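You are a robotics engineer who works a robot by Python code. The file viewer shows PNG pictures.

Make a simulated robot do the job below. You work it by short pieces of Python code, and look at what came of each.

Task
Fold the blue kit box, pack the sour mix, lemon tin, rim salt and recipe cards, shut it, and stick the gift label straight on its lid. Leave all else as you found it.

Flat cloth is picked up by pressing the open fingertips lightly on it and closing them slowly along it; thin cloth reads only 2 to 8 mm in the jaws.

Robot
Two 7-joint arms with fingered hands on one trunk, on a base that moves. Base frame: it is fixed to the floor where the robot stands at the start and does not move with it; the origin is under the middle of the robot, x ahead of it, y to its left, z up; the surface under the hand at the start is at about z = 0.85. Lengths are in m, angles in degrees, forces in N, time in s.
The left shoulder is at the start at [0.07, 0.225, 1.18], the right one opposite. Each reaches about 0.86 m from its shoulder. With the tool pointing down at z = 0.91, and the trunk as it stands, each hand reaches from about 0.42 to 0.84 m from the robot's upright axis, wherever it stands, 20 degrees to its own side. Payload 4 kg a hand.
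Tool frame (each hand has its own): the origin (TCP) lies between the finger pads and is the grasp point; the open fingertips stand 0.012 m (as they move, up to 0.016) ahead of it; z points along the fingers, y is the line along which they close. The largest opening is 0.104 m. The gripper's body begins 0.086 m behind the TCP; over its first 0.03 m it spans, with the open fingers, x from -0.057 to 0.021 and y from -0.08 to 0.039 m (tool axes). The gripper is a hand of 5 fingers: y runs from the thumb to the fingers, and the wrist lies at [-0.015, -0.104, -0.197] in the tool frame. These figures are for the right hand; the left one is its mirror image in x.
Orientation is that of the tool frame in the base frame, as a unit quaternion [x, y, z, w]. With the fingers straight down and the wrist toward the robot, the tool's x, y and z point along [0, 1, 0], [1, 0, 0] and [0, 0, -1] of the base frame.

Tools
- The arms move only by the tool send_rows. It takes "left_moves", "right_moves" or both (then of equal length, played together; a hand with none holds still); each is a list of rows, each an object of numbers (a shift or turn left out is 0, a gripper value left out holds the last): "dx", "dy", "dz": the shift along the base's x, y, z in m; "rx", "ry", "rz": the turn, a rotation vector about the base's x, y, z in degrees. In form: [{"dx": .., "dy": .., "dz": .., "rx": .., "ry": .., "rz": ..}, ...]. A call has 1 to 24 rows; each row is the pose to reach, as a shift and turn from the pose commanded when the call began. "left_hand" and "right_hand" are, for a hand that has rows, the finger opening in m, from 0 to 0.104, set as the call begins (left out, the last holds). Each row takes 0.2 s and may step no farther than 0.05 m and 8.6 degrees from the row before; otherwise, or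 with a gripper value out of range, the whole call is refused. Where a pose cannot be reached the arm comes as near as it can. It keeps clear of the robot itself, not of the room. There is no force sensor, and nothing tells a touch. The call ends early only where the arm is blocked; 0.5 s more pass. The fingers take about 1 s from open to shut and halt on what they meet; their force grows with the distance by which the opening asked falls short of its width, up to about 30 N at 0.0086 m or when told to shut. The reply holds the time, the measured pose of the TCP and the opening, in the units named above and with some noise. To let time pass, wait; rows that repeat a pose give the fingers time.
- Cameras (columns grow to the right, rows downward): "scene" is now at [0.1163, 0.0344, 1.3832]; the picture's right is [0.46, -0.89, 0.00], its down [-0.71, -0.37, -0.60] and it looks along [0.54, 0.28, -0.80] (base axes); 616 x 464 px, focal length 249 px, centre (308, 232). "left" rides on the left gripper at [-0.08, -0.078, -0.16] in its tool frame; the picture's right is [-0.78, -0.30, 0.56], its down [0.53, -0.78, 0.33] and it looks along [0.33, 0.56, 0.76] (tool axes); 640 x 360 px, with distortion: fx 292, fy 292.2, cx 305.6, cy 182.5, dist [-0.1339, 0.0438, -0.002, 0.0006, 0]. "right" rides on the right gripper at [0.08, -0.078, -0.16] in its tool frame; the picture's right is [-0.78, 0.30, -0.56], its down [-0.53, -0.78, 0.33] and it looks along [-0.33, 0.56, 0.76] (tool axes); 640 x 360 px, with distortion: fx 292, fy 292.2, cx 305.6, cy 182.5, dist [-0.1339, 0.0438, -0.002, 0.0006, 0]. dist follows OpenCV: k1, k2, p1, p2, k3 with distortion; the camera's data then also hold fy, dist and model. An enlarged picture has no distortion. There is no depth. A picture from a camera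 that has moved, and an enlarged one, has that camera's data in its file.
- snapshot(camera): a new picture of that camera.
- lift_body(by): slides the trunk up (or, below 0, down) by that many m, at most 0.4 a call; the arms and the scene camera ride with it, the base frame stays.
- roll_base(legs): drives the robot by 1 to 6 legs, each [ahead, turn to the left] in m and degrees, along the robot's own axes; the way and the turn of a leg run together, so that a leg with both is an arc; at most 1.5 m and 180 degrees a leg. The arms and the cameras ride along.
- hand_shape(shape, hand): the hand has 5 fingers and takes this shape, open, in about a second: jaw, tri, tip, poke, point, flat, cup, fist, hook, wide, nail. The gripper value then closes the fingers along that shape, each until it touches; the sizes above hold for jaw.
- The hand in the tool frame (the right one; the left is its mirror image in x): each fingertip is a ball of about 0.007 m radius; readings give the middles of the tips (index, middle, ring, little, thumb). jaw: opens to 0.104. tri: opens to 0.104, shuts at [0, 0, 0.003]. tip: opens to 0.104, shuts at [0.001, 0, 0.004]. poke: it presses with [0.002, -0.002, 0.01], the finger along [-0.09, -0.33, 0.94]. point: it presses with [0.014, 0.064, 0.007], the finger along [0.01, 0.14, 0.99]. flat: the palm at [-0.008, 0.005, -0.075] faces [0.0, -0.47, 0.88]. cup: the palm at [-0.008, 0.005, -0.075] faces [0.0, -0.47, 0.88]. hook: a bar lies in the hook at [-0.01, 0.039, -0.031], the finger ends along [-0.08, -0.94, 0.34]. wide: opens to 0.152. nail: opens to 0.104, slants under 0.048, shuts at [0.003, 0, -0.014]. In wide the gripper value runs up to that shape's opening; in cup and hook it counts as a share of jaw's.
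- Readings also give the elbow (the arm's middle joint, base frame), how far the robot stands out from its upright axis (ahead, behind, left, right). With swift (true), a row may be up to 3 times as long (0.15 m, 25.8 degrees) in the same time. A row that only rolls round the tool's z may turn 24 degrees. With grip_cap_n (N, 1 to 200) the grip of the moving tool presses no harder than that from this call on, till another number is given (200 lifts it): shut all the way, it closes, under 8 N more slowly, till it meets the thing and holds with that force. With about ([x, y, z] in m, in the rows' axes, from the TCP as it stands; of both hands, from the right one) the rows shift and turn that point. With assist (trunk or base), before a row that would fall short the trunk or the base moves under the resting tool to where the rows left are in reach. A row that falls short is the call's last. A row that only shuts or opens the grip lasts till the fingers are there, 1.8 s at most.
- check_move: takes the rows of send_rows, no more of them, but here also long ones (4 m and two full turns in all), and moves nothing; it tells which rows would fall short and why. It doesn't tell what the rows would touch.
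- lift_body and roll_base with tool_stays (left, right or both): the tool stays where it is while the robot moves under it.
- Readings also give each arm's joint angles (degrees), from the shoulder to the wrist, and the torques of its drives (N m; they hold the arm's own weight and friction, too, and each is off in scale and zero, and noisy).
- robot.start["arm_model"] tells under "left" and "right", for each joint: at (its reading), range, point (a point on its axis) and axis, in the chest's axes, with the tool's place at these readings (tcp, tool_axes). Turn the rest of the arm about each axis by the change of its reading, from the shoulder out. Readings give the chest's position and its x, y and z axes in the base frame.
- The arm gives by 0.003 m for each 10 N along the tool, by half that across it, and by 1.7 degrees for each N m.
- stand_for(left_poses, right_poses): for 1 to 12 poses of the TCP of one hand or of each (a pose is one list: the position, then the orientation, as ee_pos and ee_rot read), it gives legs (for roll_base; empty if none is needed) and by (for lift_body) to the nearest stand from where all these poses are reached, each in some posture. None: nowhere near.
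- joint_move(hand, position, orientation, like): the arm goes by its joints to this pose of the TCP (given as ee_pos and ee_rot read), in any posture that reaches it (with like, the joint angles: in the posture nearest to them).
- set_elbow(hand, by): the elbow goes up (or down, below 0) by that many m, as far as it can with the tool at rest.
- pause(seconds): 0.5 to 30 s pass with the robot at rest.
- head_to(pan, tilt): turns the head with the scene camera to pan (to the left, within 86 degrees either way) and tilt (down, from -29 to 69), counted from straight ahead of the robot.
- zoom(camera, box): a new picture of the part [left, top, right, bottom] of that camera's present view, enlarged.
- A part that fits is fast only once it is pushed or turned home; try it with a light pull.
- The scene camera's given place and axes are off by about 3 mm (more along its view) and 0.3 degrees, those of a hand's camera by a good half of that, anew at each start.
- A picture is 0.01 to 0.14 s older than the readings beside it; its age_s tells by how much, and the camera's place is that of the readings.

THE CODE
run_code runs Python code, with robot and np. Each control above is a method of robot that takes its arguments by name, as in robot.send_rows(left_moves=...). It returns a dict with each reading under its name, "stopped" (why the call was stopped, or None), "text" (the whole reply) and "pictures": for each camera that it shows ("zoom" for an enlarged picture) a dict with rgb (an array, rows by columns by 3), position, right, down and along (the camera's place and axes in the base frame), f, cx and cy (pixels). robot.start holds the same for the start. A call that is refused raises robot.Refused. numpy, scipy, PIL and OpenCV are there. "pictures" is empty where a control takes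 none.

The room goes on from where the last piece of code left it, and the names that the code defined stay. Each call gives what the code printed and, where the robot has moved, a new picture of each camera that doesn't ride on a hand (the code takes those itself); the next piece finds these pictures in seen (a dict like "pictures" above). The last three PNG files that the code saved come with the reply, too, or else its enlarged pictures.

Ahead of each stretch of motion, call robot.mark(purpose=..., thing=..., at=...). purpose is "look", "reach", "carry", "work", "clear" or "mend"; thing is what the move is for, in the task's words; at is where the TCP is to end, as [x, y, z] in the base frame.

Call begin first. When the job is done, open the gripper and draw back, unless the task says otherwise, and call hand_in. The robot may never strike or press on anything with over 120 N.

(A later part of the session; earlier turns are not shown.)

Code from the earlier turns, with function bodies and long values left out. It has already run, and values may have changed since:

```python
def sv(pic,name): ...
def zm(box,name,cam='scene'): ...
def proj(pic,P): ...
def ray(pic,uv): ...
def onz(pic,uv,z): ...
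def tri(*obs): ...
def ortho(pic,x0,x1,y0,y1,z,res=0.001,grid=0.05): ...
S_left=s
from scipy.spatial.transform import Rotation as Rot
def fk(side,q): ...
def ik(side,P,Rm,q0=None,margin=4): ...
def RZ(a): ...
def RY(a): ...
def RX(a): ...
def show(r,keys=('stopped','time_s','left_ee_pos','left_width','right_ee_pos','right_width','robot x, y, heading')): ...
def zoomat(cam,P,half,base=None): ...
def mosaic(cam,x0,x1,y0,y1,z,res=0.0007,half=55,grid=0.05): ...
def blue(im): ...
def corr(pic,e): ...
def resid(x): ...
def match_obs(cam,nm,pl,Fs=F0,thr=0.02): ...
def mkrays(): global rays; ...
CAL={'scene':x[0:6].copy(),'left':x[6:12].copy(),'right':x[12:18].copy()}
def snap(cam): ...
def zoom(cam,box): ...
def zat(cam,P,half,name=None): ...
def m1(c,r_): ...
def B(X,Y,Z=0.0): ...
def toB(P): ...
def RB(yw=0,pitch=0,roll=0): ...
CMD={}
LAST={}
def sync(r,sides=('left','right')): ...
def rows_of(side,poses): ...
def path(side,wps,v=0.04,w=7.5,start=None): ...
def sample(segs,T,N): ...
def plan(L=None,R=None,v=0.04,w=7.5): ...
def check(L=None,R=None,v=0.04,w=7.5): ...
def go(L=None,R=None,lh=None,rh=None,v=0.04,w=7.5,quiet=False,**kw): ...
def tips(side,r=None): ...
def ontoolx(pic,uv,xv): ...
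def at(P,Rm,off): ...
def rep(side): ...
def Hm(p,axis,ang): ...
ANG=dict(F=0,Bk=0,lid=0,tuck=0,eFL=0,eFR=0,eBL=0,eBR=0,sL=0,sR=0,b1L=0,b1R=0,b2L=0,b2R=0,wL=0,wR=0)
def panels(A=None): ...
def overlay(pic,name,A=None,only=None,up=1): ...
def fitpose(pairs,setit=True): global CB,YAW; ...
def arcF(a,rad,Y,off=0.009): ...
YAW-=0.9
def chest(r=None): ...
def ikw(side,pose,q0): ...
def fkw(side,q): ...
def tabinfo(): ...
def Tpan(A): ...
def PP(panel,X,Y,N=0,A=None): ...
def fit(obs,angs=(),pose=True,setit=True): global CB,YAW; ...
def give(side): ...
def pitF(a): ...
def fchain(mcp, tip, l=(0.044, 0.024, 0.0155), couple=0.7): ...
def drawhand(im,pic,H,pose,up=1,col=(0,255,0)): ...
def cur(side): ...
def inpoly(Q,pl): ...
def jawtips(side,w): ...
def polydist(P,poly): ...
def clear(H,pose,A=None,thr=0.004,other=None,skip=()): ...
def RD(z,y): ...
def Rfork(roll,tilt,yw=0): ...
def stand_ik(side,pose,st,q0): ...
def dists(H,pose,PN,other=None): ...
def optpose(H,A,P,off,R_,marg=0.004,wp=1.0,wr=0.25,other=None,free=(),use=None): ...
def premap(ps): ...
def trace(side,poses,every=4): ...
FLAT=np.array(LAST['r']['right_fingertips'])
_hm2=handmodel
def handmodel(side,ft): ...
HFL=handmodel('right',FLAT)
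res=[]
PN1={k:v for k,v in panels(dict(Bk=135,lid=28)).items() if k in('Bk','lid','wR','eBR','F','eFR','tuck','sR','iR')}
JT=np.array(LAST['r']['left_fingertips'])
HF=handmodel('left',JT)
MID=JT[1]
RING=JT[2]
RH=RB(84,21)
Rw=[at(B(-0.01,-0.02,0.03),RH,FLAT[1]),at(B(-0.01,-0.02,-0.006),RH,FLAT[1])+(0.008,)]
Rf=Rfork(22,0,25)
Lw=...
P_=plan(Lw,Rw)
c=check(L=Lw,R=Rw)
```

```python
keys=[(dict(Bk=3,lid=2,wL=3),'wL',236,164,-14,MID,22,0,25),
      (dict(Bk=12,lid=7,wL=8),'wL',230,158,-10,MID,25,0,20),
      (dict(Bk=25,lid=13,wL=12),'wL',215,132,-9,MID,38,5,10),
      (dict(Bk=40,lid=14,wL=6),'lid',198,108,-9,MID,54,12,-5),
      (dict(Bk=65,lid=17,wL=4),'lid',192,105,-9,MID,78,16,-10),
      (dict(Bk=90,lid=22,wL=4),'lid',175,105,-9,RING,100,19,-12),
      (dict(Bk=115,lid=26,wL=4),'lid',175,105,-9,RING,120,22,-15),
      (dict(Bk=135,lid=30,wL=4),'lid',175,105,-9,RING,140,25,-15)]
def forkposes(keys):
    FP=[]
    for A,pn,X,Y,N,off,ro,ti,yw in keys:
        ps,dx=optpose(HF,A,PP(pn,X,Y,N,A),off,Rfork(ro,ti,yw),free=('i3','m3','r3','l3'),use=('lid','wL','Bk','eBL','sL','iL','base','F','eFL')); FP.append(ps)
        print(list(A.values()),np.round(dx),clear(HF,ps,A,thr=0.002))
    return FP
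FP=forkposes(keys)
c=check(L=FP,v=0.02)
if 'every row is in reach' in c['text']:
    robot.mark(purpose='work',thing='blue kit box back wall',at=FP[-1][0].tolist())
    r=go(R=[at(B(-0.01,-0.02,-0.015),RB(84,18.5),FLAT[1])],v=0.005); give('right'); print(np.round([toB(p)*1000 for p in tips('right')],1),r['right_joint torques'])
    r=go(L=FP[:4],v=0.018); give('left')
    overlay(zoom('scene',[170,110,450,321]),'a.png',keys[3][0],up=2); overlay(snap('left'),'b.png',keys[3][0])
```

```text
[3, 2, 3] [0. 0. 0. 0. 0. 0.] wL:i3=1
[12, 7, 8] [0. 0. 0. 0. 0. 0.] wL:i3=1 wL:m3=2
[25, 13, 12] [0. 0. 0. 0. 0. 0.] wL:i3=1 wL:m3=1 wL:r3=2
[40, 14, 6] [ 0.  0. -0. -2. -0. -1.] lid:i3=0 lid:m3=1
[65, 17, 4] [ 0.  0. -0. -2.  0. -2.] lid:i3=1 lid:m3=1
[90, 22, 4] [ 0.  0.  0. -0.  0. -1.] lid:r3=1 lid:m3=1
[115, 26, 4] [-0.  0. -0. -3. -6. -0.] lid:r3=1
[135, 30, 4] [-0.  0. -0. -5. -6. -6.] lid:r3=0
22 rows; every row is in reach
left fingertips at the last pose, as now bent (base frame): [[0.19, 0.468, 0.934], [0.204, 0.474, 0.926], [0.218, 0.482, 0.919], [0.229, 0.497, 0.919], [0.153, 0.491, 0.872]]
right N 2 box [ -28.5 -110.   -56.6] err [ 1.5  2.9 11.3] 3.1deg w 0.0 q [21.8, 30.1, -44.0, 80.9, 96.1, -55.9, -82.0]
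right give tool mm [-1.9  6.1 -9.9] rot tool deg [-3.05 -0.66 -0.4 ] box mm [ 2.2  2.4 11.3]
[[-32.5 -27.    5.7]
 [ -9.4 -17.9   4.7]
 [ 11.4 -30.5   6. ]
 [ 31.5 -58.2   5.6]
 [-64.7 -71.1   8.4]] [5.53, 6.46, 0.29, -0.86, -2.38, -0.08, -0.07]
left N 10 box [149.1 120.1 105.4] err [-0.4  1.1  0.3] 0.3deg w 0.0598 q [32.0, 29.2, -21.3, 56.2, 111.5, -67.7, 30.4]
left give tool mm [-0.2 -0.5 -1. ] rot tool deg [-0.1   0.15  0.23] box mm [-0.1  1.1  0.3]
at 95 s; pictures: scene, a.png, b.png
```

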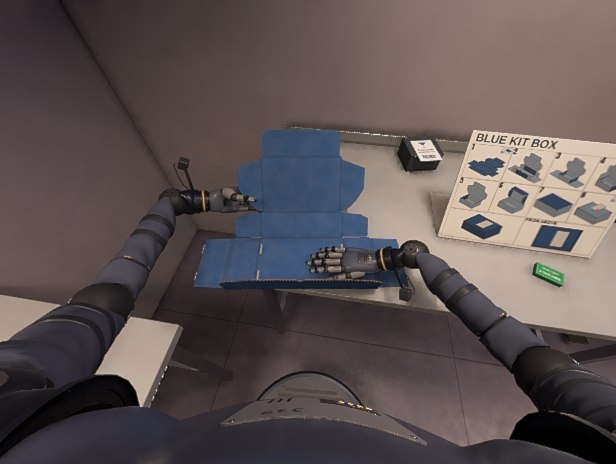

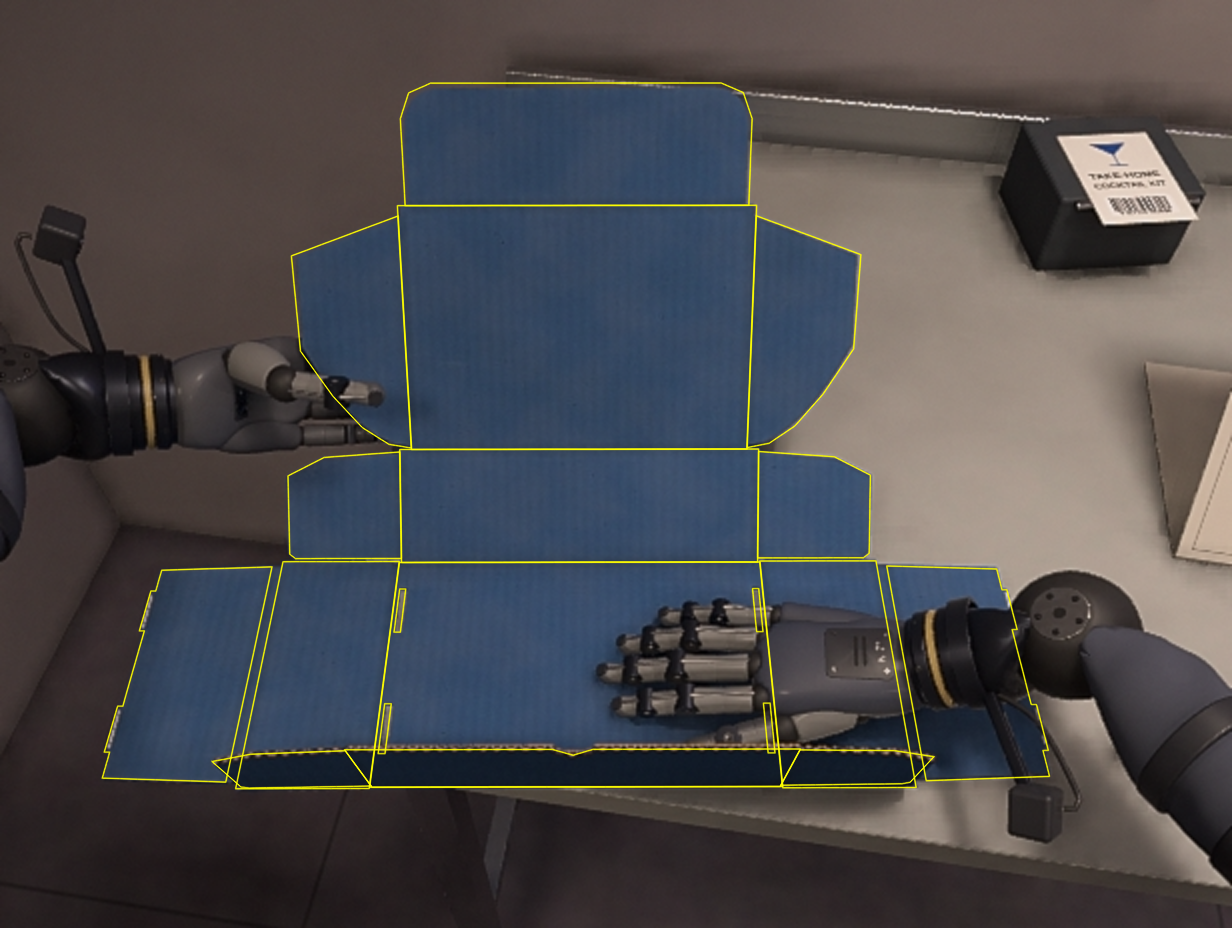

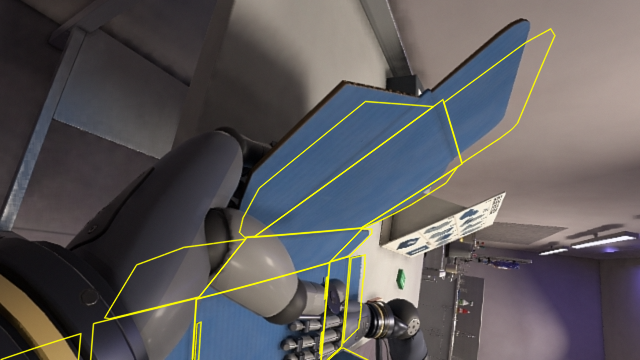

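```python
r=go(L=FP[4:7],v=0.018); give('left'); give('right')
overlay(zoom('scene',[150,130,470,371]),'a.png',keys[6][0],up=2); hl=snap('left'); overlay(hl,'b.png',keys[6][0],only=['base','Bk','lid','eBL','wL','tuck','F']); hr=snap('right'); overlay(hr,'c.png',keys[6][0],only=['lid','wR','tuck','eFR'])
```

```text
left N 11 box [ -4.  114.3  88.3] err [-0.9  0.9  1.3] 0.4deg w 0.0599 q [0.7, 23.6, 0.8, 84.9, 118.5, -69.5, -46.2]
left give tool mm [-1.2 -0.1 -1.3] rot tool deg [-0.03  0.19  0.4 ] box mm [-0.6  1.1  1.3]
right give tool mm [ -3.7   8.9 -11.8] rot tool deg [-3.63 -0.68 -0.53] box mm [ 4.2  4.3 14. ]
at 97 s; pictures: scene, a.png, b.png, c.png
```

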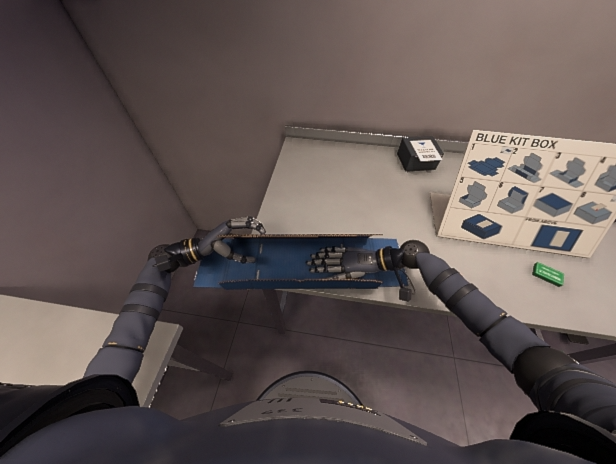

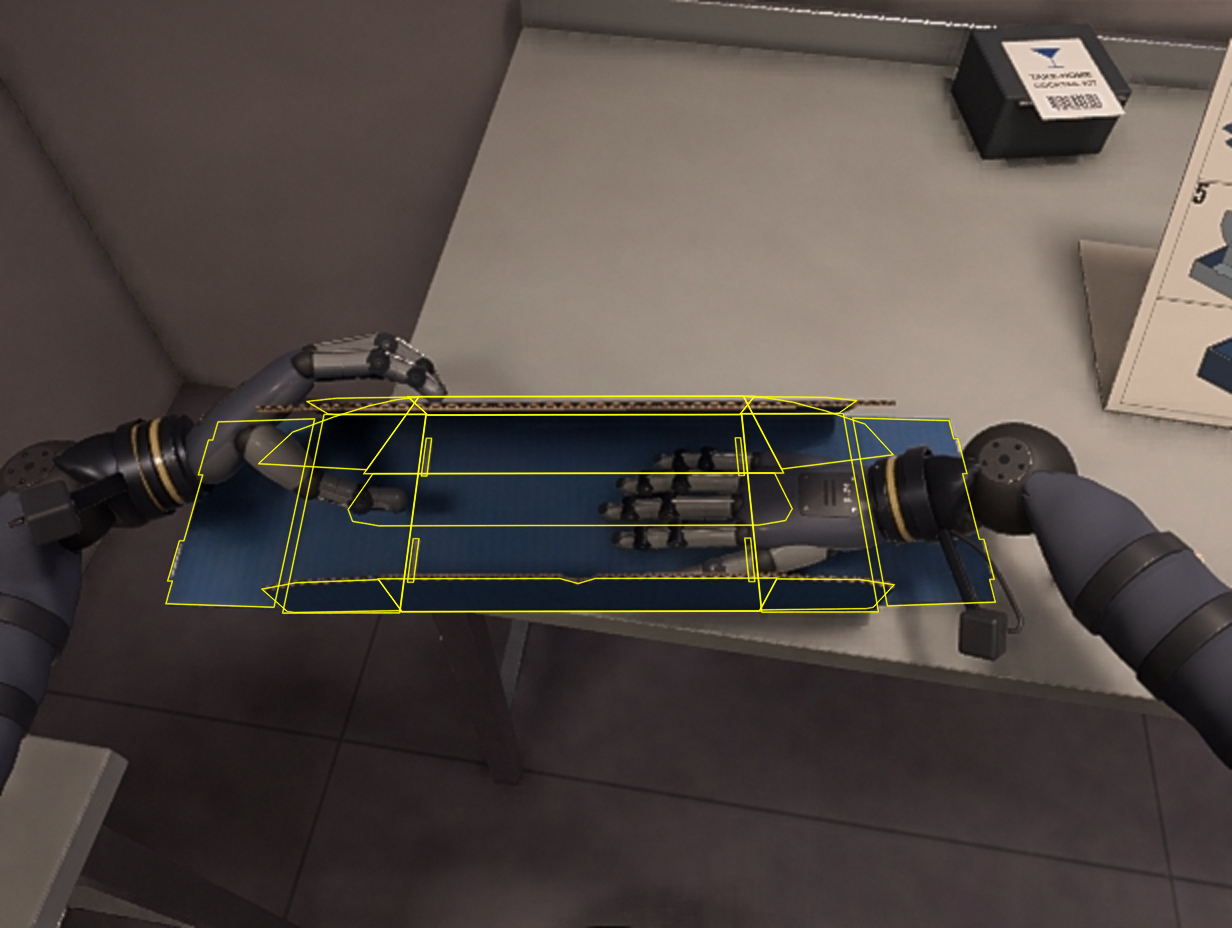

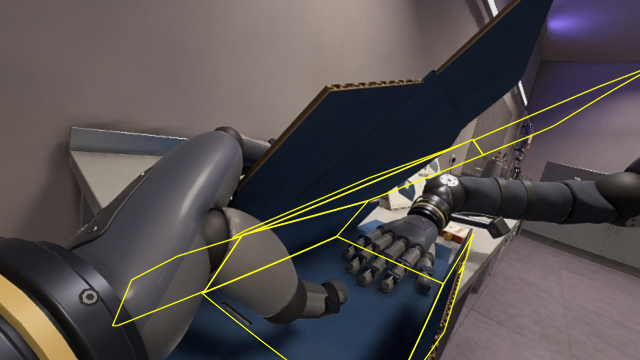

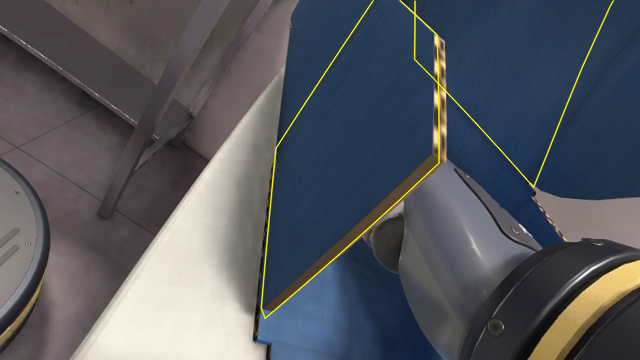

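```python
FP2=forkposes([(dict(Bk=128,lid=6,wL=1),'lid',172,105,-9,RING,126,22,-15),(dict(Bk=139,lid=8,wL=1),'lid',172,105,-9,RING,136,23,-15)])
r=go(L=FP2,v=0.008); give('left'); give('right')
A=dict(Bk=137,lid=8)
overlay(zoom('scene',[150,130,470,371]),'a.png',A,up=2); hl=snap('left'); overlay(hl,'b.png',A,only=['base','Bk','lid','eBL','wL','tuck','F']); hr=snap('right'); overlay(hr,'c.png',A,only=['lid','wR','tuck','eFR','eBR'])
```

```text
[128, 6, 1] [ 0.  0.  0. -0.  2. -2.] lid:i3=0 lid:m3=0 lid:r3=1
[139, 8, 1] [ 0.  0.  0.  0.  0. -1.] lid:m3=0 lid:r3=1 lid:i3=1
left N 5 box [-27.9 113.9  59.9] err [-0.4 -0.2  2.9] 0.3deg w 0.0591 q [-3.2, 22.2, 2.5, 85.6, 116.7, -72.0, -60.2]
left give tool mm [-2.1  1.6 -1.1] rot tool deg [-0.31  0.06  0.12] box mm [-0.5 -0.1  2.9]
right give tool mm [ -3.7   9.  -11.8] rot tool deg [-3.63 -0.79 -0.55] box mm [ 4.2  4.4 14.1]
at 99 s; pictures: scene, a.png, b.png, c.png
```

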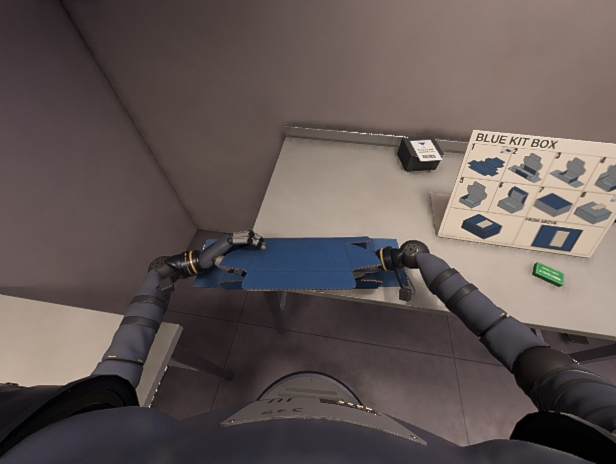

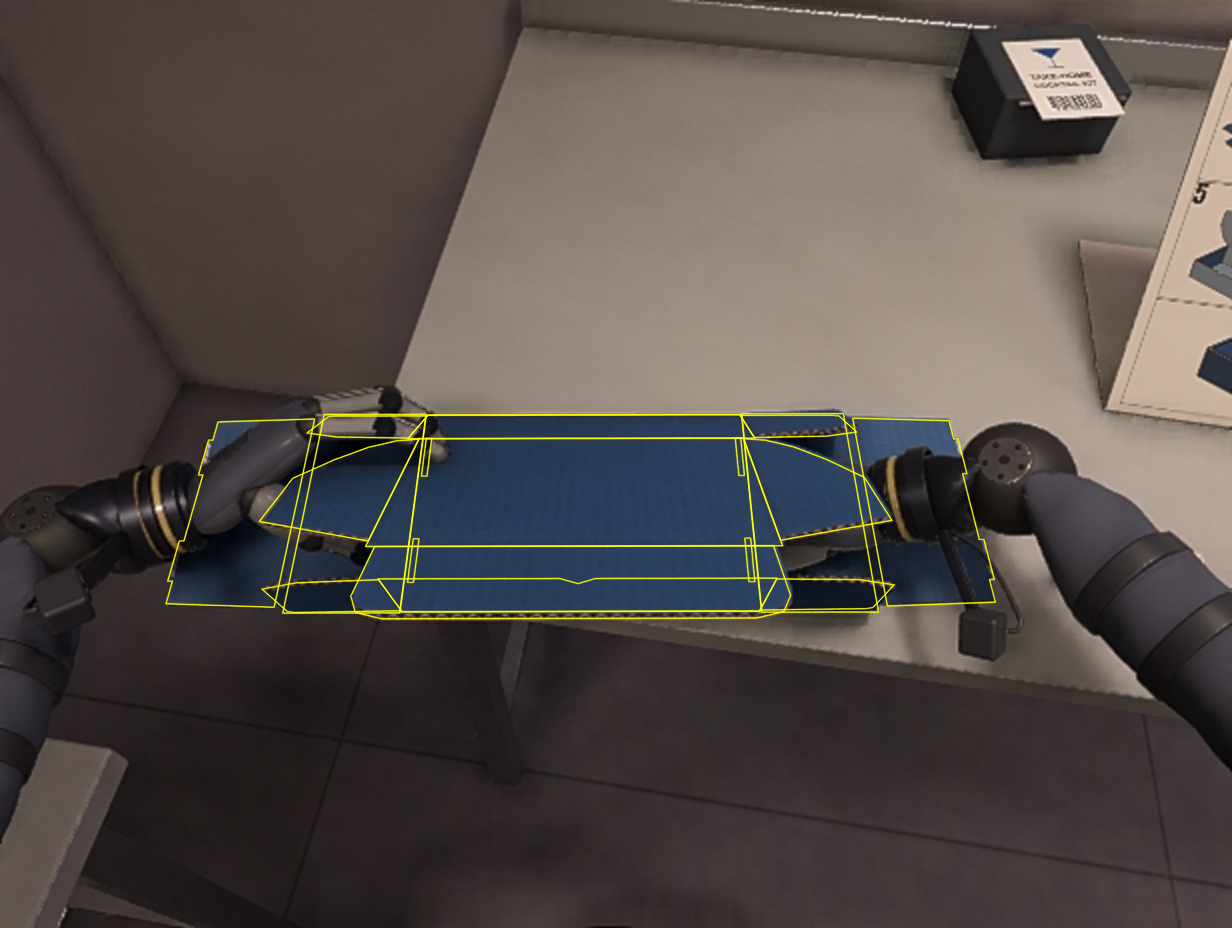

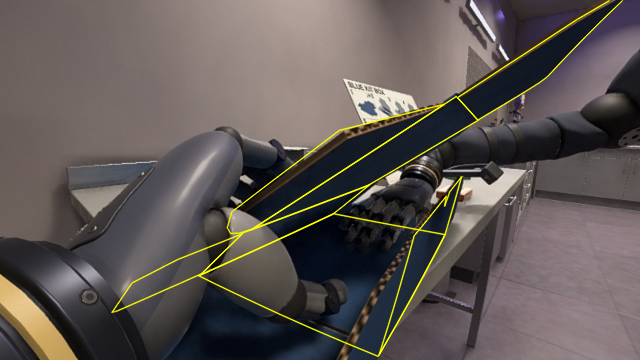

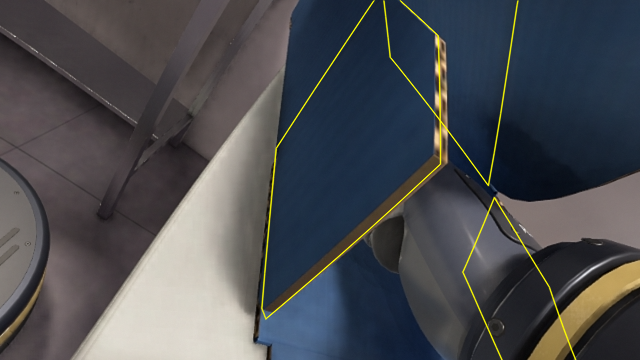

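```python
FP3=forkposes([(dict(Bk=115,lid=4,wL=1),'lid',172,107,-9,RING,114,21,-15),(dict(Bk=92,lid=3,wL=1),'lid',172,112,-9,RING,96,19,-12),(dict(Bk=68,lid=2,wL=1),'lid',172,125,-9,RING,86,14,-12)])
robot.mark(purpose='clear',thing='blue kit box back wall',at=FP3[-1][0].tolist())
r=go(L=FP3,v=0.02); give('left')
zc=zoom('scene',[170,90,450,301]); hl=snap('left'); A=dict(Bk=78,lid=0)
overlay(zc,'a.png',A,up=2); overlay(hl,'b.png',A,only=['base','Bk','lid','eBL','wL','tuck','F']); hr=snap('right'); overlay(hr,'c.png',A,only=['lid','wR','tuck','eFR','eBR'])
```

```text
[115, 4, 1] [ 0.  0.  0. -2.  3. -3.] lid:i3=0 lid:m3=0 lid:r3=1
[92, 3, 1] [ 1.  0.  0. -3.  6. -1.] lid:i3=0 lid:m3=0 lid:r3=1 wL:r3=2
[68, 2, 1] [  3.   1.  -1. -12.  -1. -18.] wL:i3=-6 wL:m3=-4 lid:i3=0 wL:i2=0 lid:m3=2
left N 10 box [ 93.9 146.6 109.6] err [-1.3 -0.4  2. ] 0.4deg w 0.0588 q [38.0, 24.3, -15.6, 34.6, 119.8, -93.8, -16.7]
left give tool mm [-1.9 -1.1  0.9] rot tool deg [-0.11 -0.25  0.25] box mm [-1.4 -0.1  2. ]
at 101 s; pictures: scene, a.png, b.png, c.png
```

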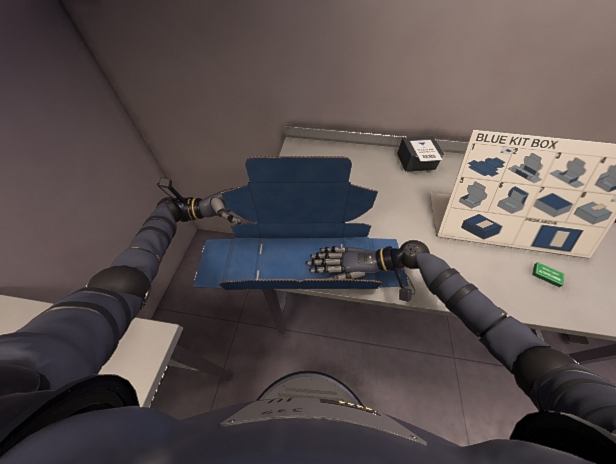

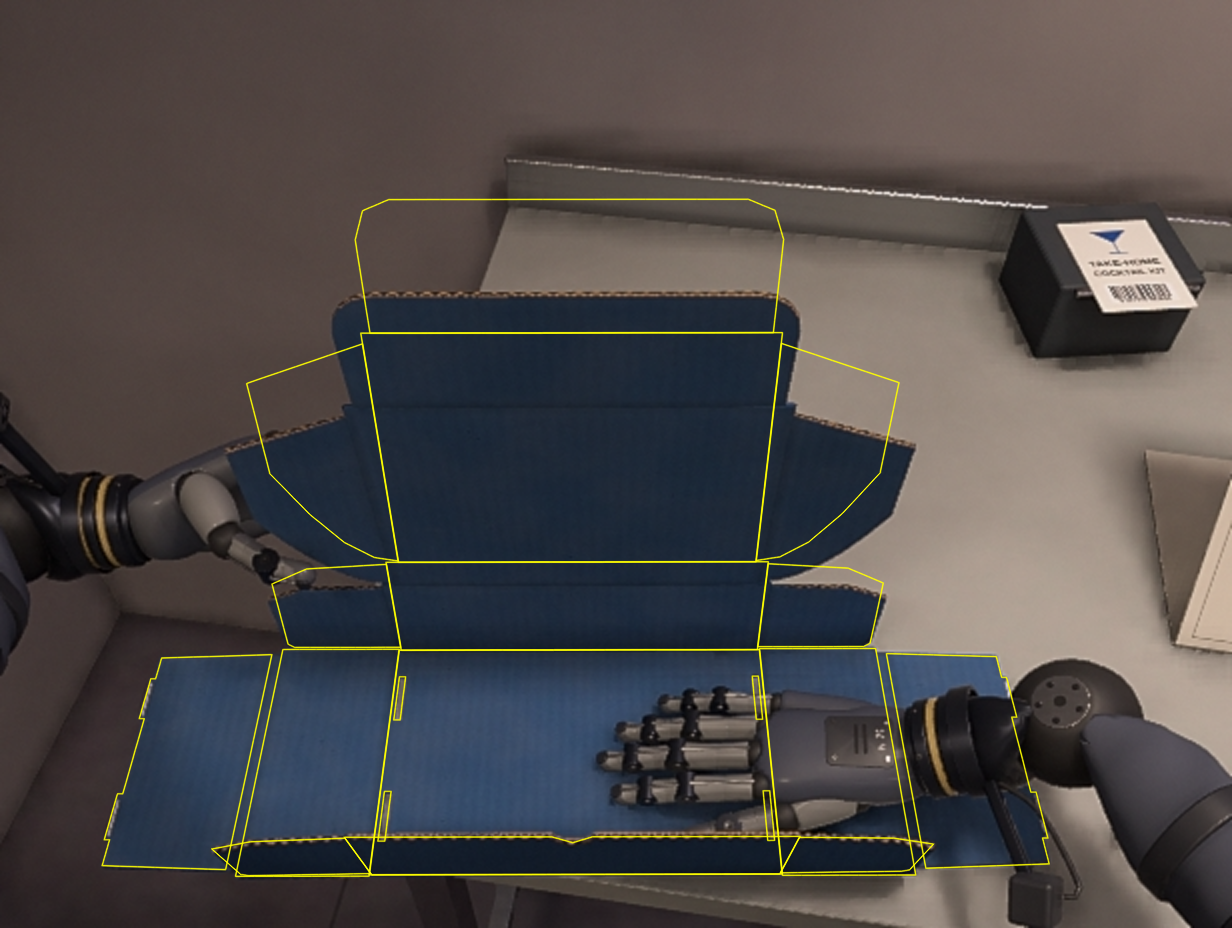

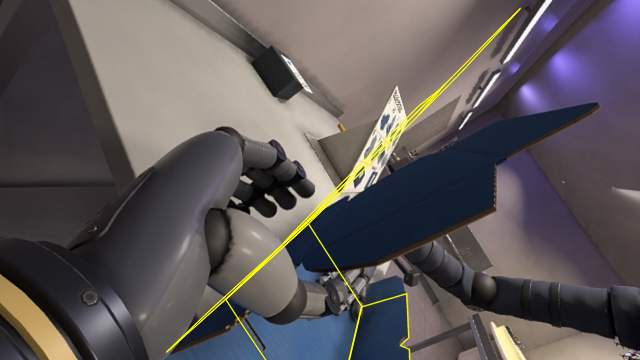

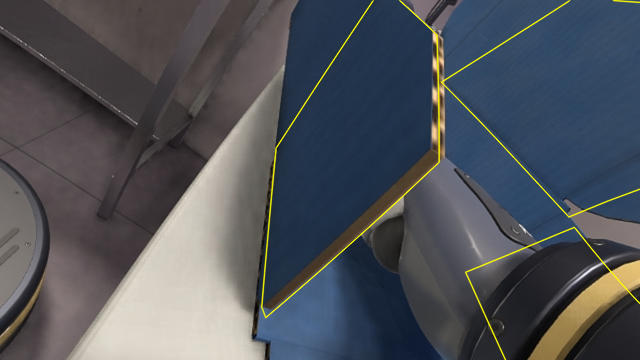

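```python
ANG.update(Bk=88,lid=2)
fit([(zc,(113,226),'wL',(289.3,184)),(zc,(457,223),'wR',(289.3,-184)),(zc,(443,299),'eBR',(142,-200)),(zc,(386,292),'Bk',(160,-123)),(zc,(190,292),'lid',(161,115)),(hl,(496,209),'wL',(289.3,184)),(hl,(247,310),'eBL',(142,200)),(hr,(566,199),'Bk',(160,-123))],['Bk','lid','wL','wR','eBL','eBR'],pose=False)
rep('left'); print(clear(HF,cur('left'),thr=0.02))
```

```text
pose [ 0.2284  0.3758 14.106 ] {'Bk': np.float64(96.1), 'lid': np.float64(-10.1), 'wL': np.float64(12.7), 'wR': np.float64(9.7), 'eBL': np.float64(-7.6), 'eBR': np.float64(-4.2)} res [  0.3  -0.4   0.1  -0.   -0.2   0.   -0.4   4.5   8.6   4.2  -0.3   0.5
 -15.8   6.4  -0.7   7.5]
left tips box [[122.6, 123.1, 115.8], [60.0, 164.6, 109.9]] tool [[-0.0062, 0.0368, 0.0043], [-0.0001, -0.0383, 0.0033]] tq [15.58, 4.08, 2.53, 5.54, 1.15, -0.43, -0.16]
wL:t3=-1 wL:t2=12
at 101 s; pictures: none, as the robot has not moved
```

```python
ANG.update(Bk=88,lid=1.5,wL=0,wR=0,eBL=0,eBR=0)
overlay(zc,'a.png',up=2,only=['Bk','lid','eBL','wL','tuck','wR','eBR']); overlay(hl,'b.png',only=['base','Bk','lid','eBL','wL','tuck','F'],up=2)
```

```text
at 101 s; pictures: a.png, b.png
```

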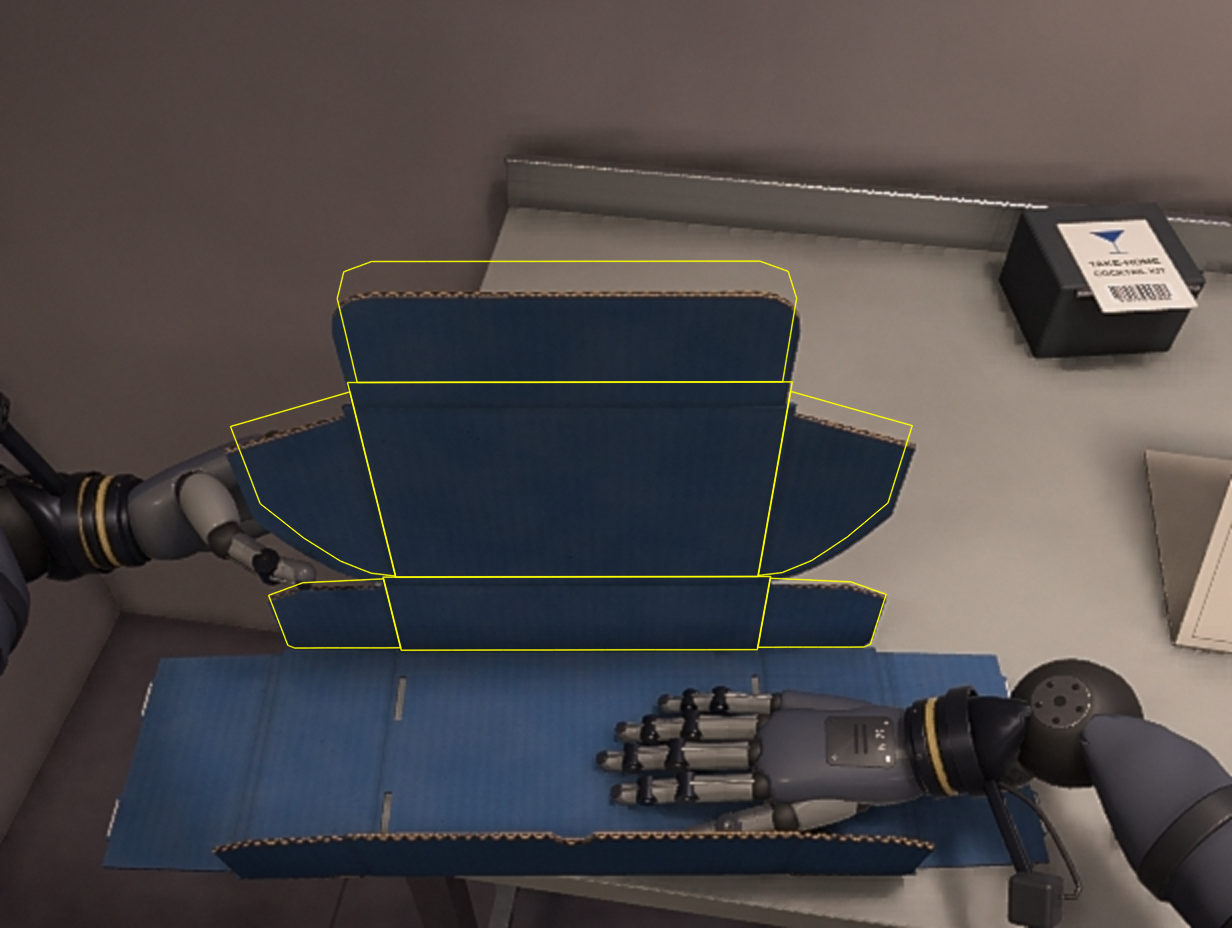

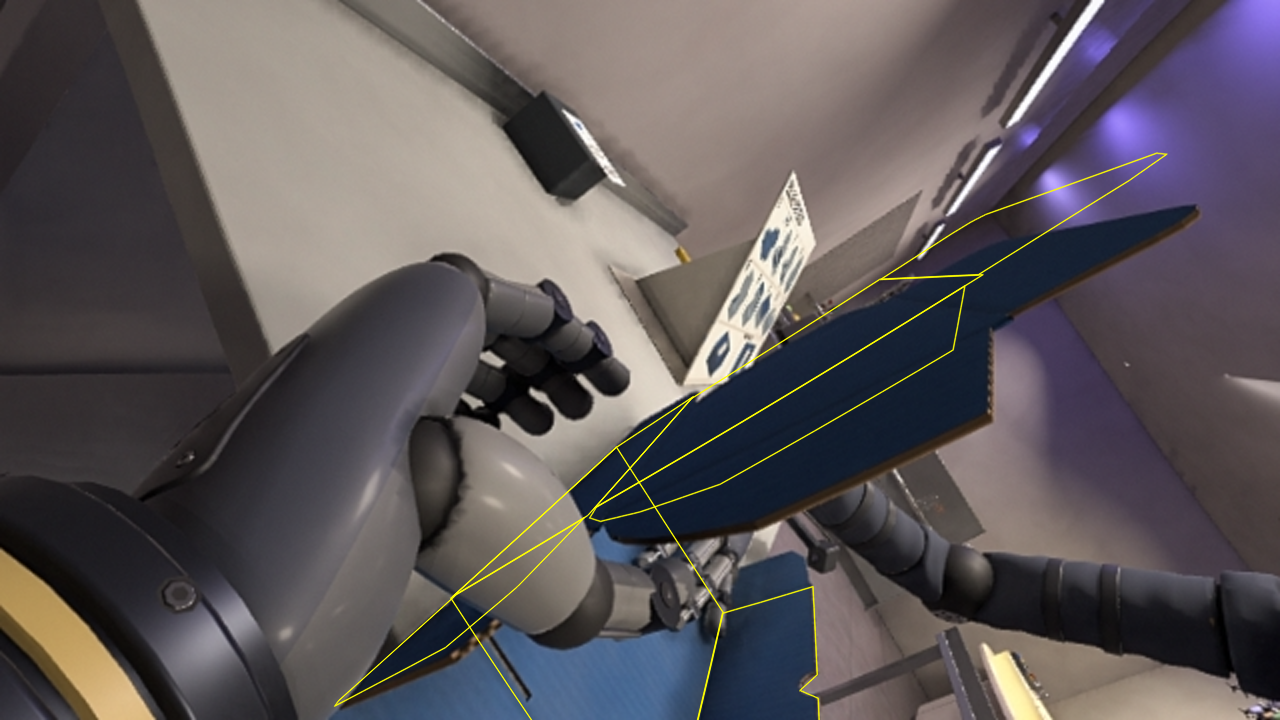

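```python
ANG.update(Bk=92.5,lid=2,F=82,eFL=0,eFR=0)
JT=np.array(LAST['r']['left_fingertips']); HF=handmodel('left',JT); IDX,MID,RING,THB=JT[0],JT[1],JT[2],JT[4]
USE=('lid','wL','Bk','eBL','sL','iL','base','F','eFL')
EB=[]
for ph,zx in ((-8,0.35),(15,0.33),(40,0.3),(65,0.25),(90,0.2),(115,0.15),(137,0.1)):
    A=dict(eBL=ph,Bk=92); P=PP('eBL',82+44,123+61,-9,A)
    ps,dx=optpose(HF,A,P,MID,RD((zx,-0.85,-0.42),(1,0.3,0.05)),free=('i3','m3','r3'),use=USE); EB.append(ps)
    print(ph,np.round(dx),np.round(toB(P)*1000),clear(HF,ps,A,thr=0.003))
EF=[]
for ph,zx in ((-8,0.15),(15,0.15),(40,0.15),(65,0.12),(90,0.1),(115,0.05),(137,0.0)):
    A=dict(eFL=ph,F=84,eBL=88); P=PP('eFL',-82-48,123+61,-9,A)
    ps,dx=optpose(HF,A,P,THB,RD((zx,-0.75,-0.6),(1,0.2,0.15)),free=('t3',),use=USE); EF.append(ps)
    print(ph,np.round(dx),np.round(toB(P)*1000),clear(HF,ps,A,thr=0.003))
p0,R_=CMD['left']
out=(p0+RZ(YAW)@[0.0,0.055,-0.02],Rot.from_rotvec(0.5*Rot.from_matrix(EB[0][1]@R_.T).as_rotvec()).as_matrix()@R_)
for ps in plan([out,EB[0]],v=0.015)['left']: print('way',clear(HF,ps,thr=0.004))
c=check(L=[out]+EB+EF,v=0.03)
```

```text
-8 [ 1.  1.  0.  0. -0. -8.] [ 98. 182.  44.] eBL:r3=0 eBL:m3=2
15 [0. 0. 0. 0. 0. 0.] [ 74. 184.  44.] eBL:i3=0 eBL:r3=1 eBL:m3=1
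40 [ 1.  1.  0. -4.  3.  2.] [ 48. 176.  43.] eBL:i3=0 eBL:m3=2
65 [ 0.  2.  0. -9.  2.  2.] [ 29. 157.  42.] eBL:i3=-1 eBL:m3=3
90 [ -1.   2.  -0. -11.  -3.   1.] [ 20. 132.  42.] eBL:i3=-1
115 [-2.  2.  0. -9. -6. -5.] [ 22. 105.  42.] eBL:i3=-1
137 [-2.  2.  0. -6. -7. -7.] [33. 85. 42.] eBL:i3=0 eBL:i2=3
-8 [0. 0. 0. 0. 0. 0.] [-105.  182.   46.] eFL:t3=0
15 [0. 0. 0. 0. 0. 0.] [-80. 184.  48.] eFL:t3=0
40 [0. 0. 0. 0. 0. 0.] [-55. 176.  51.] eFL:t3=0
65 [0. 0. 0. 0. 0. 0.] [-36. 157.  53.] eFL:t3=0
90 [-0.  0.  0. -0. -0.  2.] [-27. 132.  54.] eFL:t3=0
115 [  0.  -0.   1.  -7. -15.   6.] [-28. 105.  54.] eBL:m3=-6 eFL:t3=0 eBL:m2=0 eBL:r3=1
137 [  0.  -0.   1.  19. -20. -15.] [-39.  85.  53.] eFL:t3=0
way 
way 
way 
way 
way 
way 
way 
way 
27 rows; every row is in reach
left fingertips at the last pose, as now bent (base frame): [[0.239, 0.437, 0.935], [0.244, 0.451, 0.927], [0.248, 0.467, 0.921], [0.251, 0.485, 0.924], [0.171, 0.448, 0.906]]
at 101 s; pictures: scene
```

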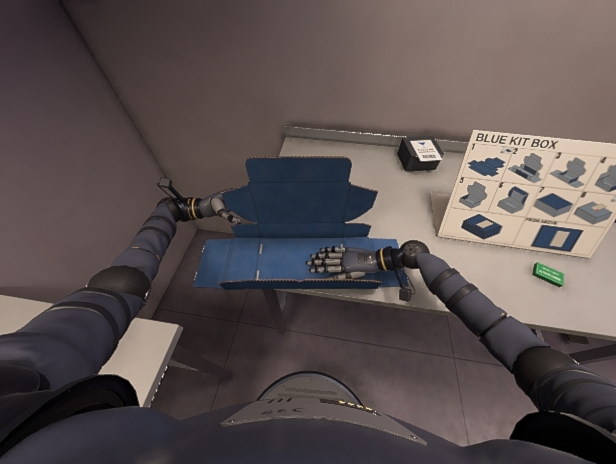

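```python
robot.mark(purpose='work',thing='blue kit box back left ear',at=EB[-1][0].tolist())
r=go(L=[out+(0.03,),EB[0]+(0.03,)]+EB[1:],v=0.016); give('left')
A=dict(eBL=135,Bk=90)
overlay(zoom('scene',[190,180,330,285]),'a.png',A,only=USE); overlay(snap('left'),'b.png',A,only=USE)
```

```text
left N 16 box [-5.  86.5 52.2] err [2.2 0.2 0.3] 0.3deg w 0.0589 q [-10.9, 32.2, -12.4, 102.3, 103.6, -28.8, -4.3]
left give tool mm [-0.2  2.2  0.3] rot tool deg [-0.33  0.11 -0.01] box mm [ 2.2 -0.3  0.3]
at 106 s; pictures: scene, a.png, b.png
```

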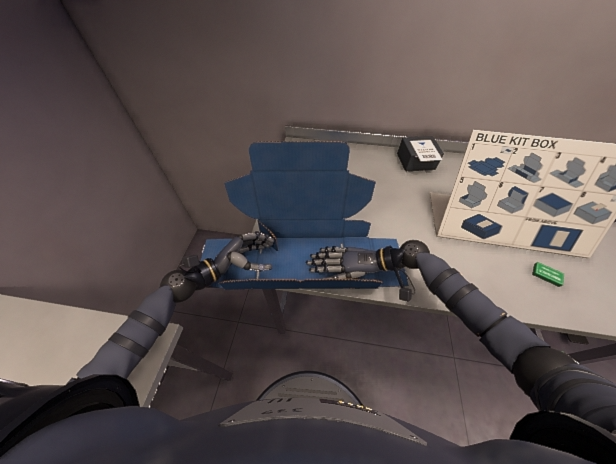

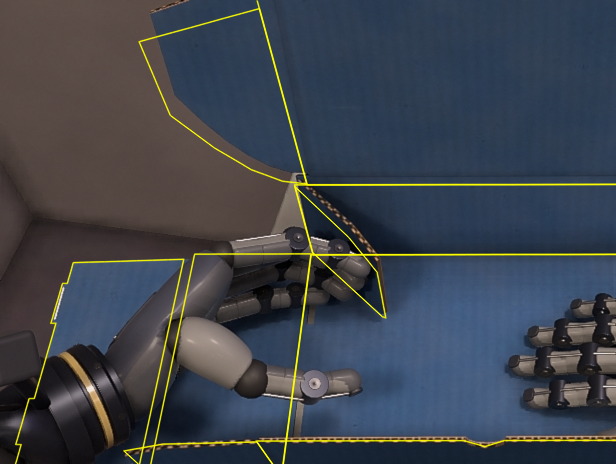

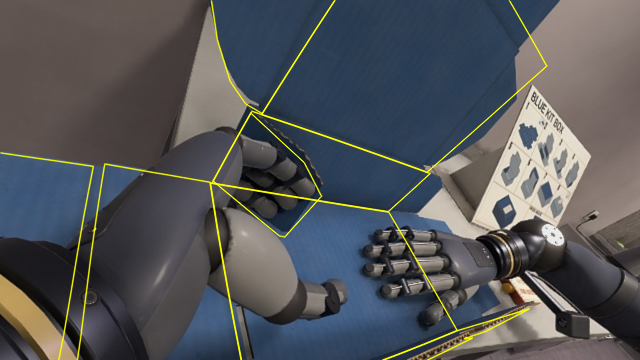

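```python
USE2=('lid','wL','Bk','sL','iL','base','F','eFL')
EF=[]
for ph,zx in ((-8,0.15),(15,0.15),(40,0.15),(65,0.12),(90,0.1),(115,0.05),(139,0.0)):
    A=dict(eFL=ph,F=84 if ph<100 else 81); P=PP('eFL',-82-48,123+61,-9,A)
    ps,dx=optpose(HF,A,P,THB,RD((zx,-0.75,-0.6),(1,0.2,0.15)),free=('t3',),use=USE2); EF.append(ps)
way=[at(B(-0.052,0.16,0.05),EB[4][1],THB),at(B(-0.065,0.220,0.05),EF[0][1],THB),at(B(-0.105,0.220,0.047),EF[0][1],THB),EF[0]]
for ps in plan(way,v=0.012)['left']: print(clear(HF,ps,dict(eBL=85),thr=0.003),end=' / ')
robot.mark(purpose='reach',thing='blue kit box front left ear',at=EF[0][0].tolist())
r=go(L=way,v=0.028)
zc=zoom('scene',[190,180,330,285]); hl=snap('left'); overlay(zc,'a.png',dict(eBL=85),only=USE); overlay(hl,'b.png',dict(eBL=85),only=USE)
robot.mark(purpose='work',thing='blue kit box front left ear',at=EF[-1][0].tolist())
r=go(L=EF[1:],v=0.016); give('left')
overlay(zoom('scene',[190,200,330,305]),'c.png',dict(eBL=120,eFL=135),only=USE)
```

```text
eBL:m2=-9 eBL:i2=-8 eBL:i1=-8 eBL:r2=-7 eBL:r3=-5 eBL:l3=-5 eBL:m1=-1 eBL:l2=1 / eBL:i2=-10 eBL:m2=-7 eBL:m3=-7 eBL:r2=-2 eBL:r3=-2 eBL:i3=-2 eBL:l3=1 / eBL:m3=-5 eBL:i2=-4 eBL:i3=-4 eBL:r3=-2 eBL:m2=0 / eBL:i3=-4 eBL:m3=1 /  /  / sL:l3=3 /  /  /  /  /  /  /  /  /  /  /  /  / left N 10 box [-66.4 188.7  51.4] err [ 0.9 -0.6  0.3] 0.3deg w 0.0589 q [-34.9, 51.4, -1.5, 119.5, 73.9, -13.4, 24.2]
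left N 11 box [-4.  86.3 57.3] err [1.  0.9 1. ] 0.2deg w 0.0586 q [-6.4, 37.3, -15.9, 114.5, 54.9, -37.8, 39.7]
left give tool mm [-0.4  1.1 -1.1] rot tool deg [ 0.19 -0.05  0.03] box mm [1.1 0.6 1. ]
at 111 s; pictures: scene, a.png, b.png, c.png
```

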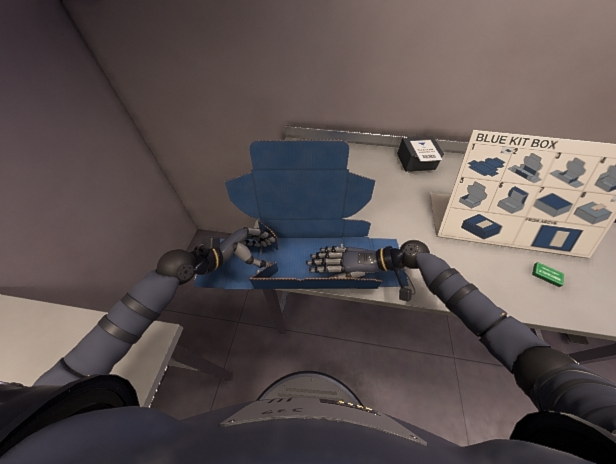

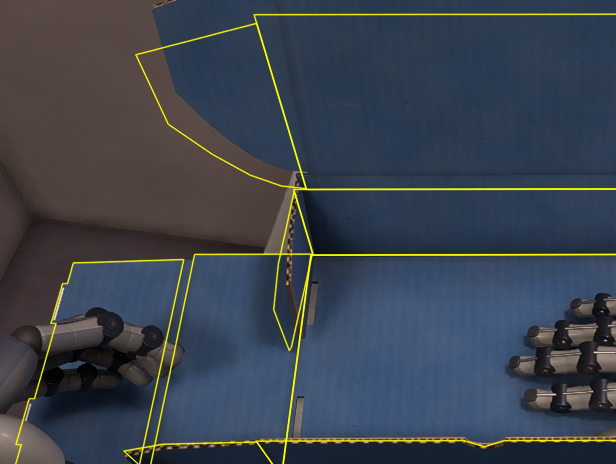

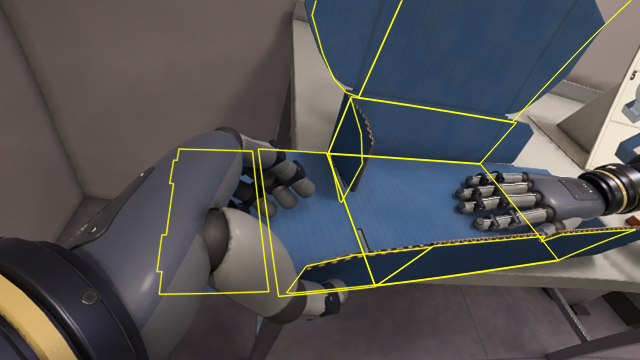

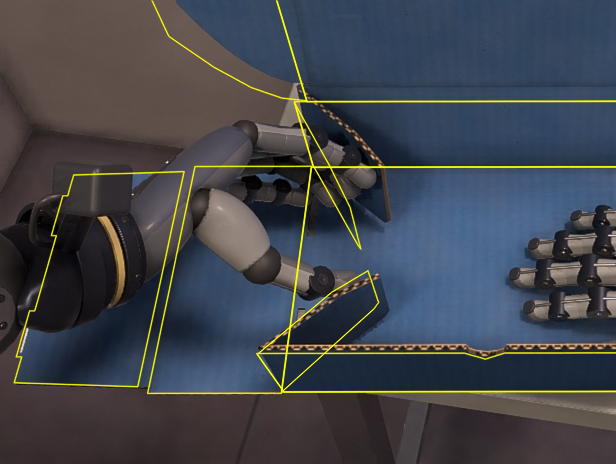

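```python
ANG.update(Bk=84,lid=2,F=84,eFL=92,eBL=92)
BK=jawtips('left',0.004); HBK=handmodel('left',BK); TIPC=np.array([0.0,0.0,0.004])
def Rside(rho,d,zx=0.0,s=1):
    rho=np.radians(rho); d=np.radians(d); return RD((zx,-s*np.cos(d),-np.sin(d)),(np.sin(rho),-s*np.sin(d)*(-np.cos(rho)),-np.cos(rho)*np.cos(d)))
USE=('lid','wL','Bk','eBL','sL','iL','base','F','eFL')
def SA(s,b,n_='L'): return {'s'+n_:s,'b1'+n_:b/2,'b2'+n_:b/2}
SP=[]
for s_,b_,Yb,N,rho,d,zx in ((0,0,277,-27,25,-5,0.15),(15,2,274,-19,35,-5,0.15),(35,4,268,-15,62,0,0.15),(55,6,263,-13,92,5,0.15),(75,8,260,-12,128,14,0.12),(92,12,260,-12,160,28,0.08),(95,42,258,-12,178,56,0.0)):
    A=SA(s_,b_); P=PP('iL',0 if s_<60 else -8,Yb,N,A); ps=at(P,Rside(rho,d,zx),TIPC); SP.append(ps)
    print(s_,b_,np.round(toB(P)*1000),clear(HBK,ps,A,thr=0.006))
p0,R_=CMD['left']
way=[at(B(-0.045,0.165,0.06),R_,THB),(B(0.0,0.26,0.06),Rside(70,20,0.1)),(B(0.0,0.318,0.025),Rside(35,0,0.15)),(B(0.0,0.315,-0.028),SP[0][1]),SP[0]]
P_=plan(way,v=0.03)['left']
for i,ps in enumerate(P_): print(clear(HF if i<4 else HBK,ps,thr=0.004),end=' / ')
allp=plan(way+SP[1:],v=0.03)['left']; q=LAST['r']['left_joint angles']; mn=9
for i,ps in enumerate(allp):
    q,e=ikw('left',ps,q); pts=fkw('left',q)[2]
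    for t in np.linspace(0,1,8):
        p=pts[3]+(pts[5]-pts[3])*t; mn=min(mn,np.linalg.norm([max(p[0]+0.01,0),max(0.6-p[1],0),max(p[2]-0.86,0)])-0.05)
    if i%5==0: print(i,np.round(q),round(e,2),round(mn,3))
c=check(L=way+SP[1:],v=0.03)
```

```text
0 0 [  0. 277. -27.] iL:t3=3 iL:t2=5
15 2 [ -0. 274.  23.] iL:t3=1
35 4 [  0. 249.  74.] iL:t3=2
55 6 [ -0. 210. 110.] iL:i3=2 iL:t3=4
75 8 [ -8. 164. 131.] iL:i3=0 iL:t3=5
92 12 [ -8. 121. 137.] iL:i3=1 iL:m3=4
95 42 [ -8.  89. 127.] iL:i3=2 iL:m3=2 iL:t3=6
eFL:t3=-8 eBL:i2=-8 eBL:m3=-5 eBL:i3=-5 eFL:t2=-4 eBL:m2=-4 eBL:r3=2 /  /  /  /  /  /  /  /  /  /  /  /  /  /  / iL:t3=3 / 0 [ -9.  42. -13. 114.  62. -35.  36.] 0.0 0.115
5 [-20.  46.   5. 101. 101. -39.  20.] 0.0 0.093
10 [-14.  49.   3.  84. 115. -54.  38.] 0.0 0.058
15 [ -6.  44.  -6.  72. 117. -61.  47.] 0.0 0.001
20 [-19.  38.  10.  94. 116. -49.  25.] 0.0 0.001
25 [-16.  23.  16.  98. 117. -53. -12.] 0.0 0.001
30 [ -8.  17.  17.  95. 119. -68. -47.] 0.0 0.001
35 [  2.  20.  10.  95. 112. -79. -68.] 0.0 0.001
40 rows; every row is in reach
left fingertips at the last pose, as now bent (base frame): [[0.202, 0.429, 0.998], [0.219, 0.434, 0.999], [0.235, 0.44, 1.003], [0.248, 0.449, 1.014], [0.19, 0.49, 0.959]]
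at 111 s; pictures: scene
```

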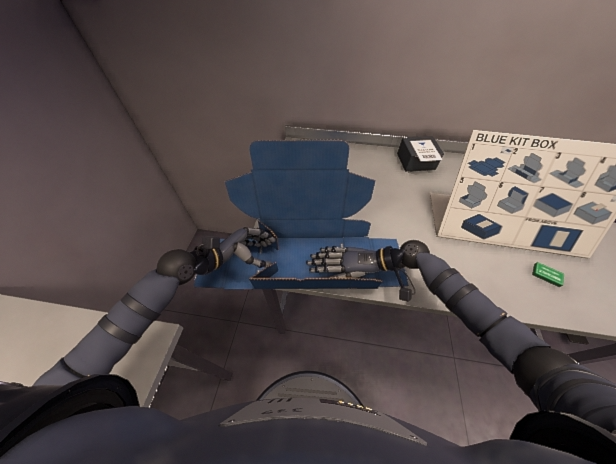

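```python
Sn=snap('scene'); print(tri((corr(S_left,CAL['scene']),(267,260)),(corr(seen['scene'],CAL['scene']),(181,324))))
print(onz(corr(S_left,CAL['scene']),(258,168),0.85))
def benchclear(poses,q=None):
    q=q or LAST['r']['left_joint angles']; out=[]
    for ps in poses:
        q,e=ikw('left',ps,q); pts=fkw('left',q)[2]
        out.append(min(np.linalg.norm([max(p[0]+0.01+0.09*(p[1]-0.62),0),max(0.6-p[1],0),max(p[2]-0.86,0)])-0.045 for p in np.linspace(pts[3],pts[5],10)))
    return np.round(out,3)
for X,rho,d,zx in ((0,25,-5,0.15),(0.03,12,0,0.05),(0.03,12,5,0.0),(0.03,15,3,-0.1)):
    ps=at(PP('iL',X*1000,277,-29),Rside(rho,d,zx),TIPC); print(X,rho,d,zx,benchclear([ps],[-6,44,-6,72,117,-61,47]),np.round(ikw('left',ps,[-6,44,-6,72,117,-61,47])[0]),clear(HBK,ps,thr=0.008))
```

```text
(array([-0.01082656,  0.61921698,  0.84130561]), [0.0029, 0.0029])
[-0.06947307  1.2253979   0.85      ]
0 25 -5 0.15 [0.012] [ -3.  43.  -8.  67. 117. -64.  47.] iL:t3=5 iL:t2=6
0.03 12 0 0.05 [0.066] [ 13.  44. -18.  58. 108. -74.  59.] iL:t3=1 iL:t2=2
0.03 12 5 0.0 [0.081] [ 14.  46. -20.  61. 103. -74.  62.] iL:t3=-1 iL:t2=-1
0.03 15 3 -0.1 [0.083] [ 19.  43. -21.  53. 104. -79.  52.] iL:t2=0 iL:t3=1
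at 111 s; pictures: none, as the robot has not moved
```

```python
SP=[]
for s_,b_,X,Yb,N,rho,d,zx in ((0,0,25,275,-32,15,0,0.05),(15,2,20,273,-21,28,-3,0.08),(35,4,10,268,-15,58,0,0.12),(55,6,0,263,-13,92,5,0.15),(75,8,-8,260,-12,128,14,0.12),(91,10,-8,260,-12,160,28,0.08)):
    A=SA(s_,b_); SP.append(at(PP('iL',X,Yb,N,A),Rside(rho,d,zx),TIPC))
way=[at(B(-0.045,0.165,0.06),R_,THB),(B(0.01,0.26,0.065),Rside(65,20,0.1)),(B(0.02,0.32,0.025),Rside(25,3,0.05)),(B(0.025,0.316,-0.033),SP[0][1]),SP[0]]
print(benchclear(plan(way+SP[1:],v=0.03)['left']).min())
c=check(L=way+SP[1:],v=0.03)
if 'every row is in reach' in c['text']:
    robot.mark(purpose='reach',thing='blue kit box left side wall',at=SP[0][0].tolist())
    r=go(L=way,v=0.03,lh=0.004); rep('left')
    zc=zoom('scene',[170,170,350,305]); overlay(zc,'a.png',only=USE)
```

```text
0.051
37 rows; every row is in reach
left fingertips at the last pose, as now bent (base frame): [[0.201, 0.48, 1.021], [0.216, 0.488, 1.017], [0.23, 0.499, 1.015], [0.24, 0.515, 1.019], [0.174, 0.508, 0.959]]
left N 17 box [ 27.8 279.6 -30.9] err [2.7 1.3 1.1] 0.4deg w 0.0051 q [11.7, 44.9, -19.0, 58.1, 110.1, -71.3, 55.5]
left tips box [[35.0, 276.1, -37.9], [25.4, 276.5, -22.0]] tool [[-0.005, 0.0086, 0.0038], [0.0001, -0.0093, 0.003]] tq [8.97, 10.19, 4.49, 4.24, 0.97, -0.19, 0.0]
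at 116 s; pictures: scene, a.png
```

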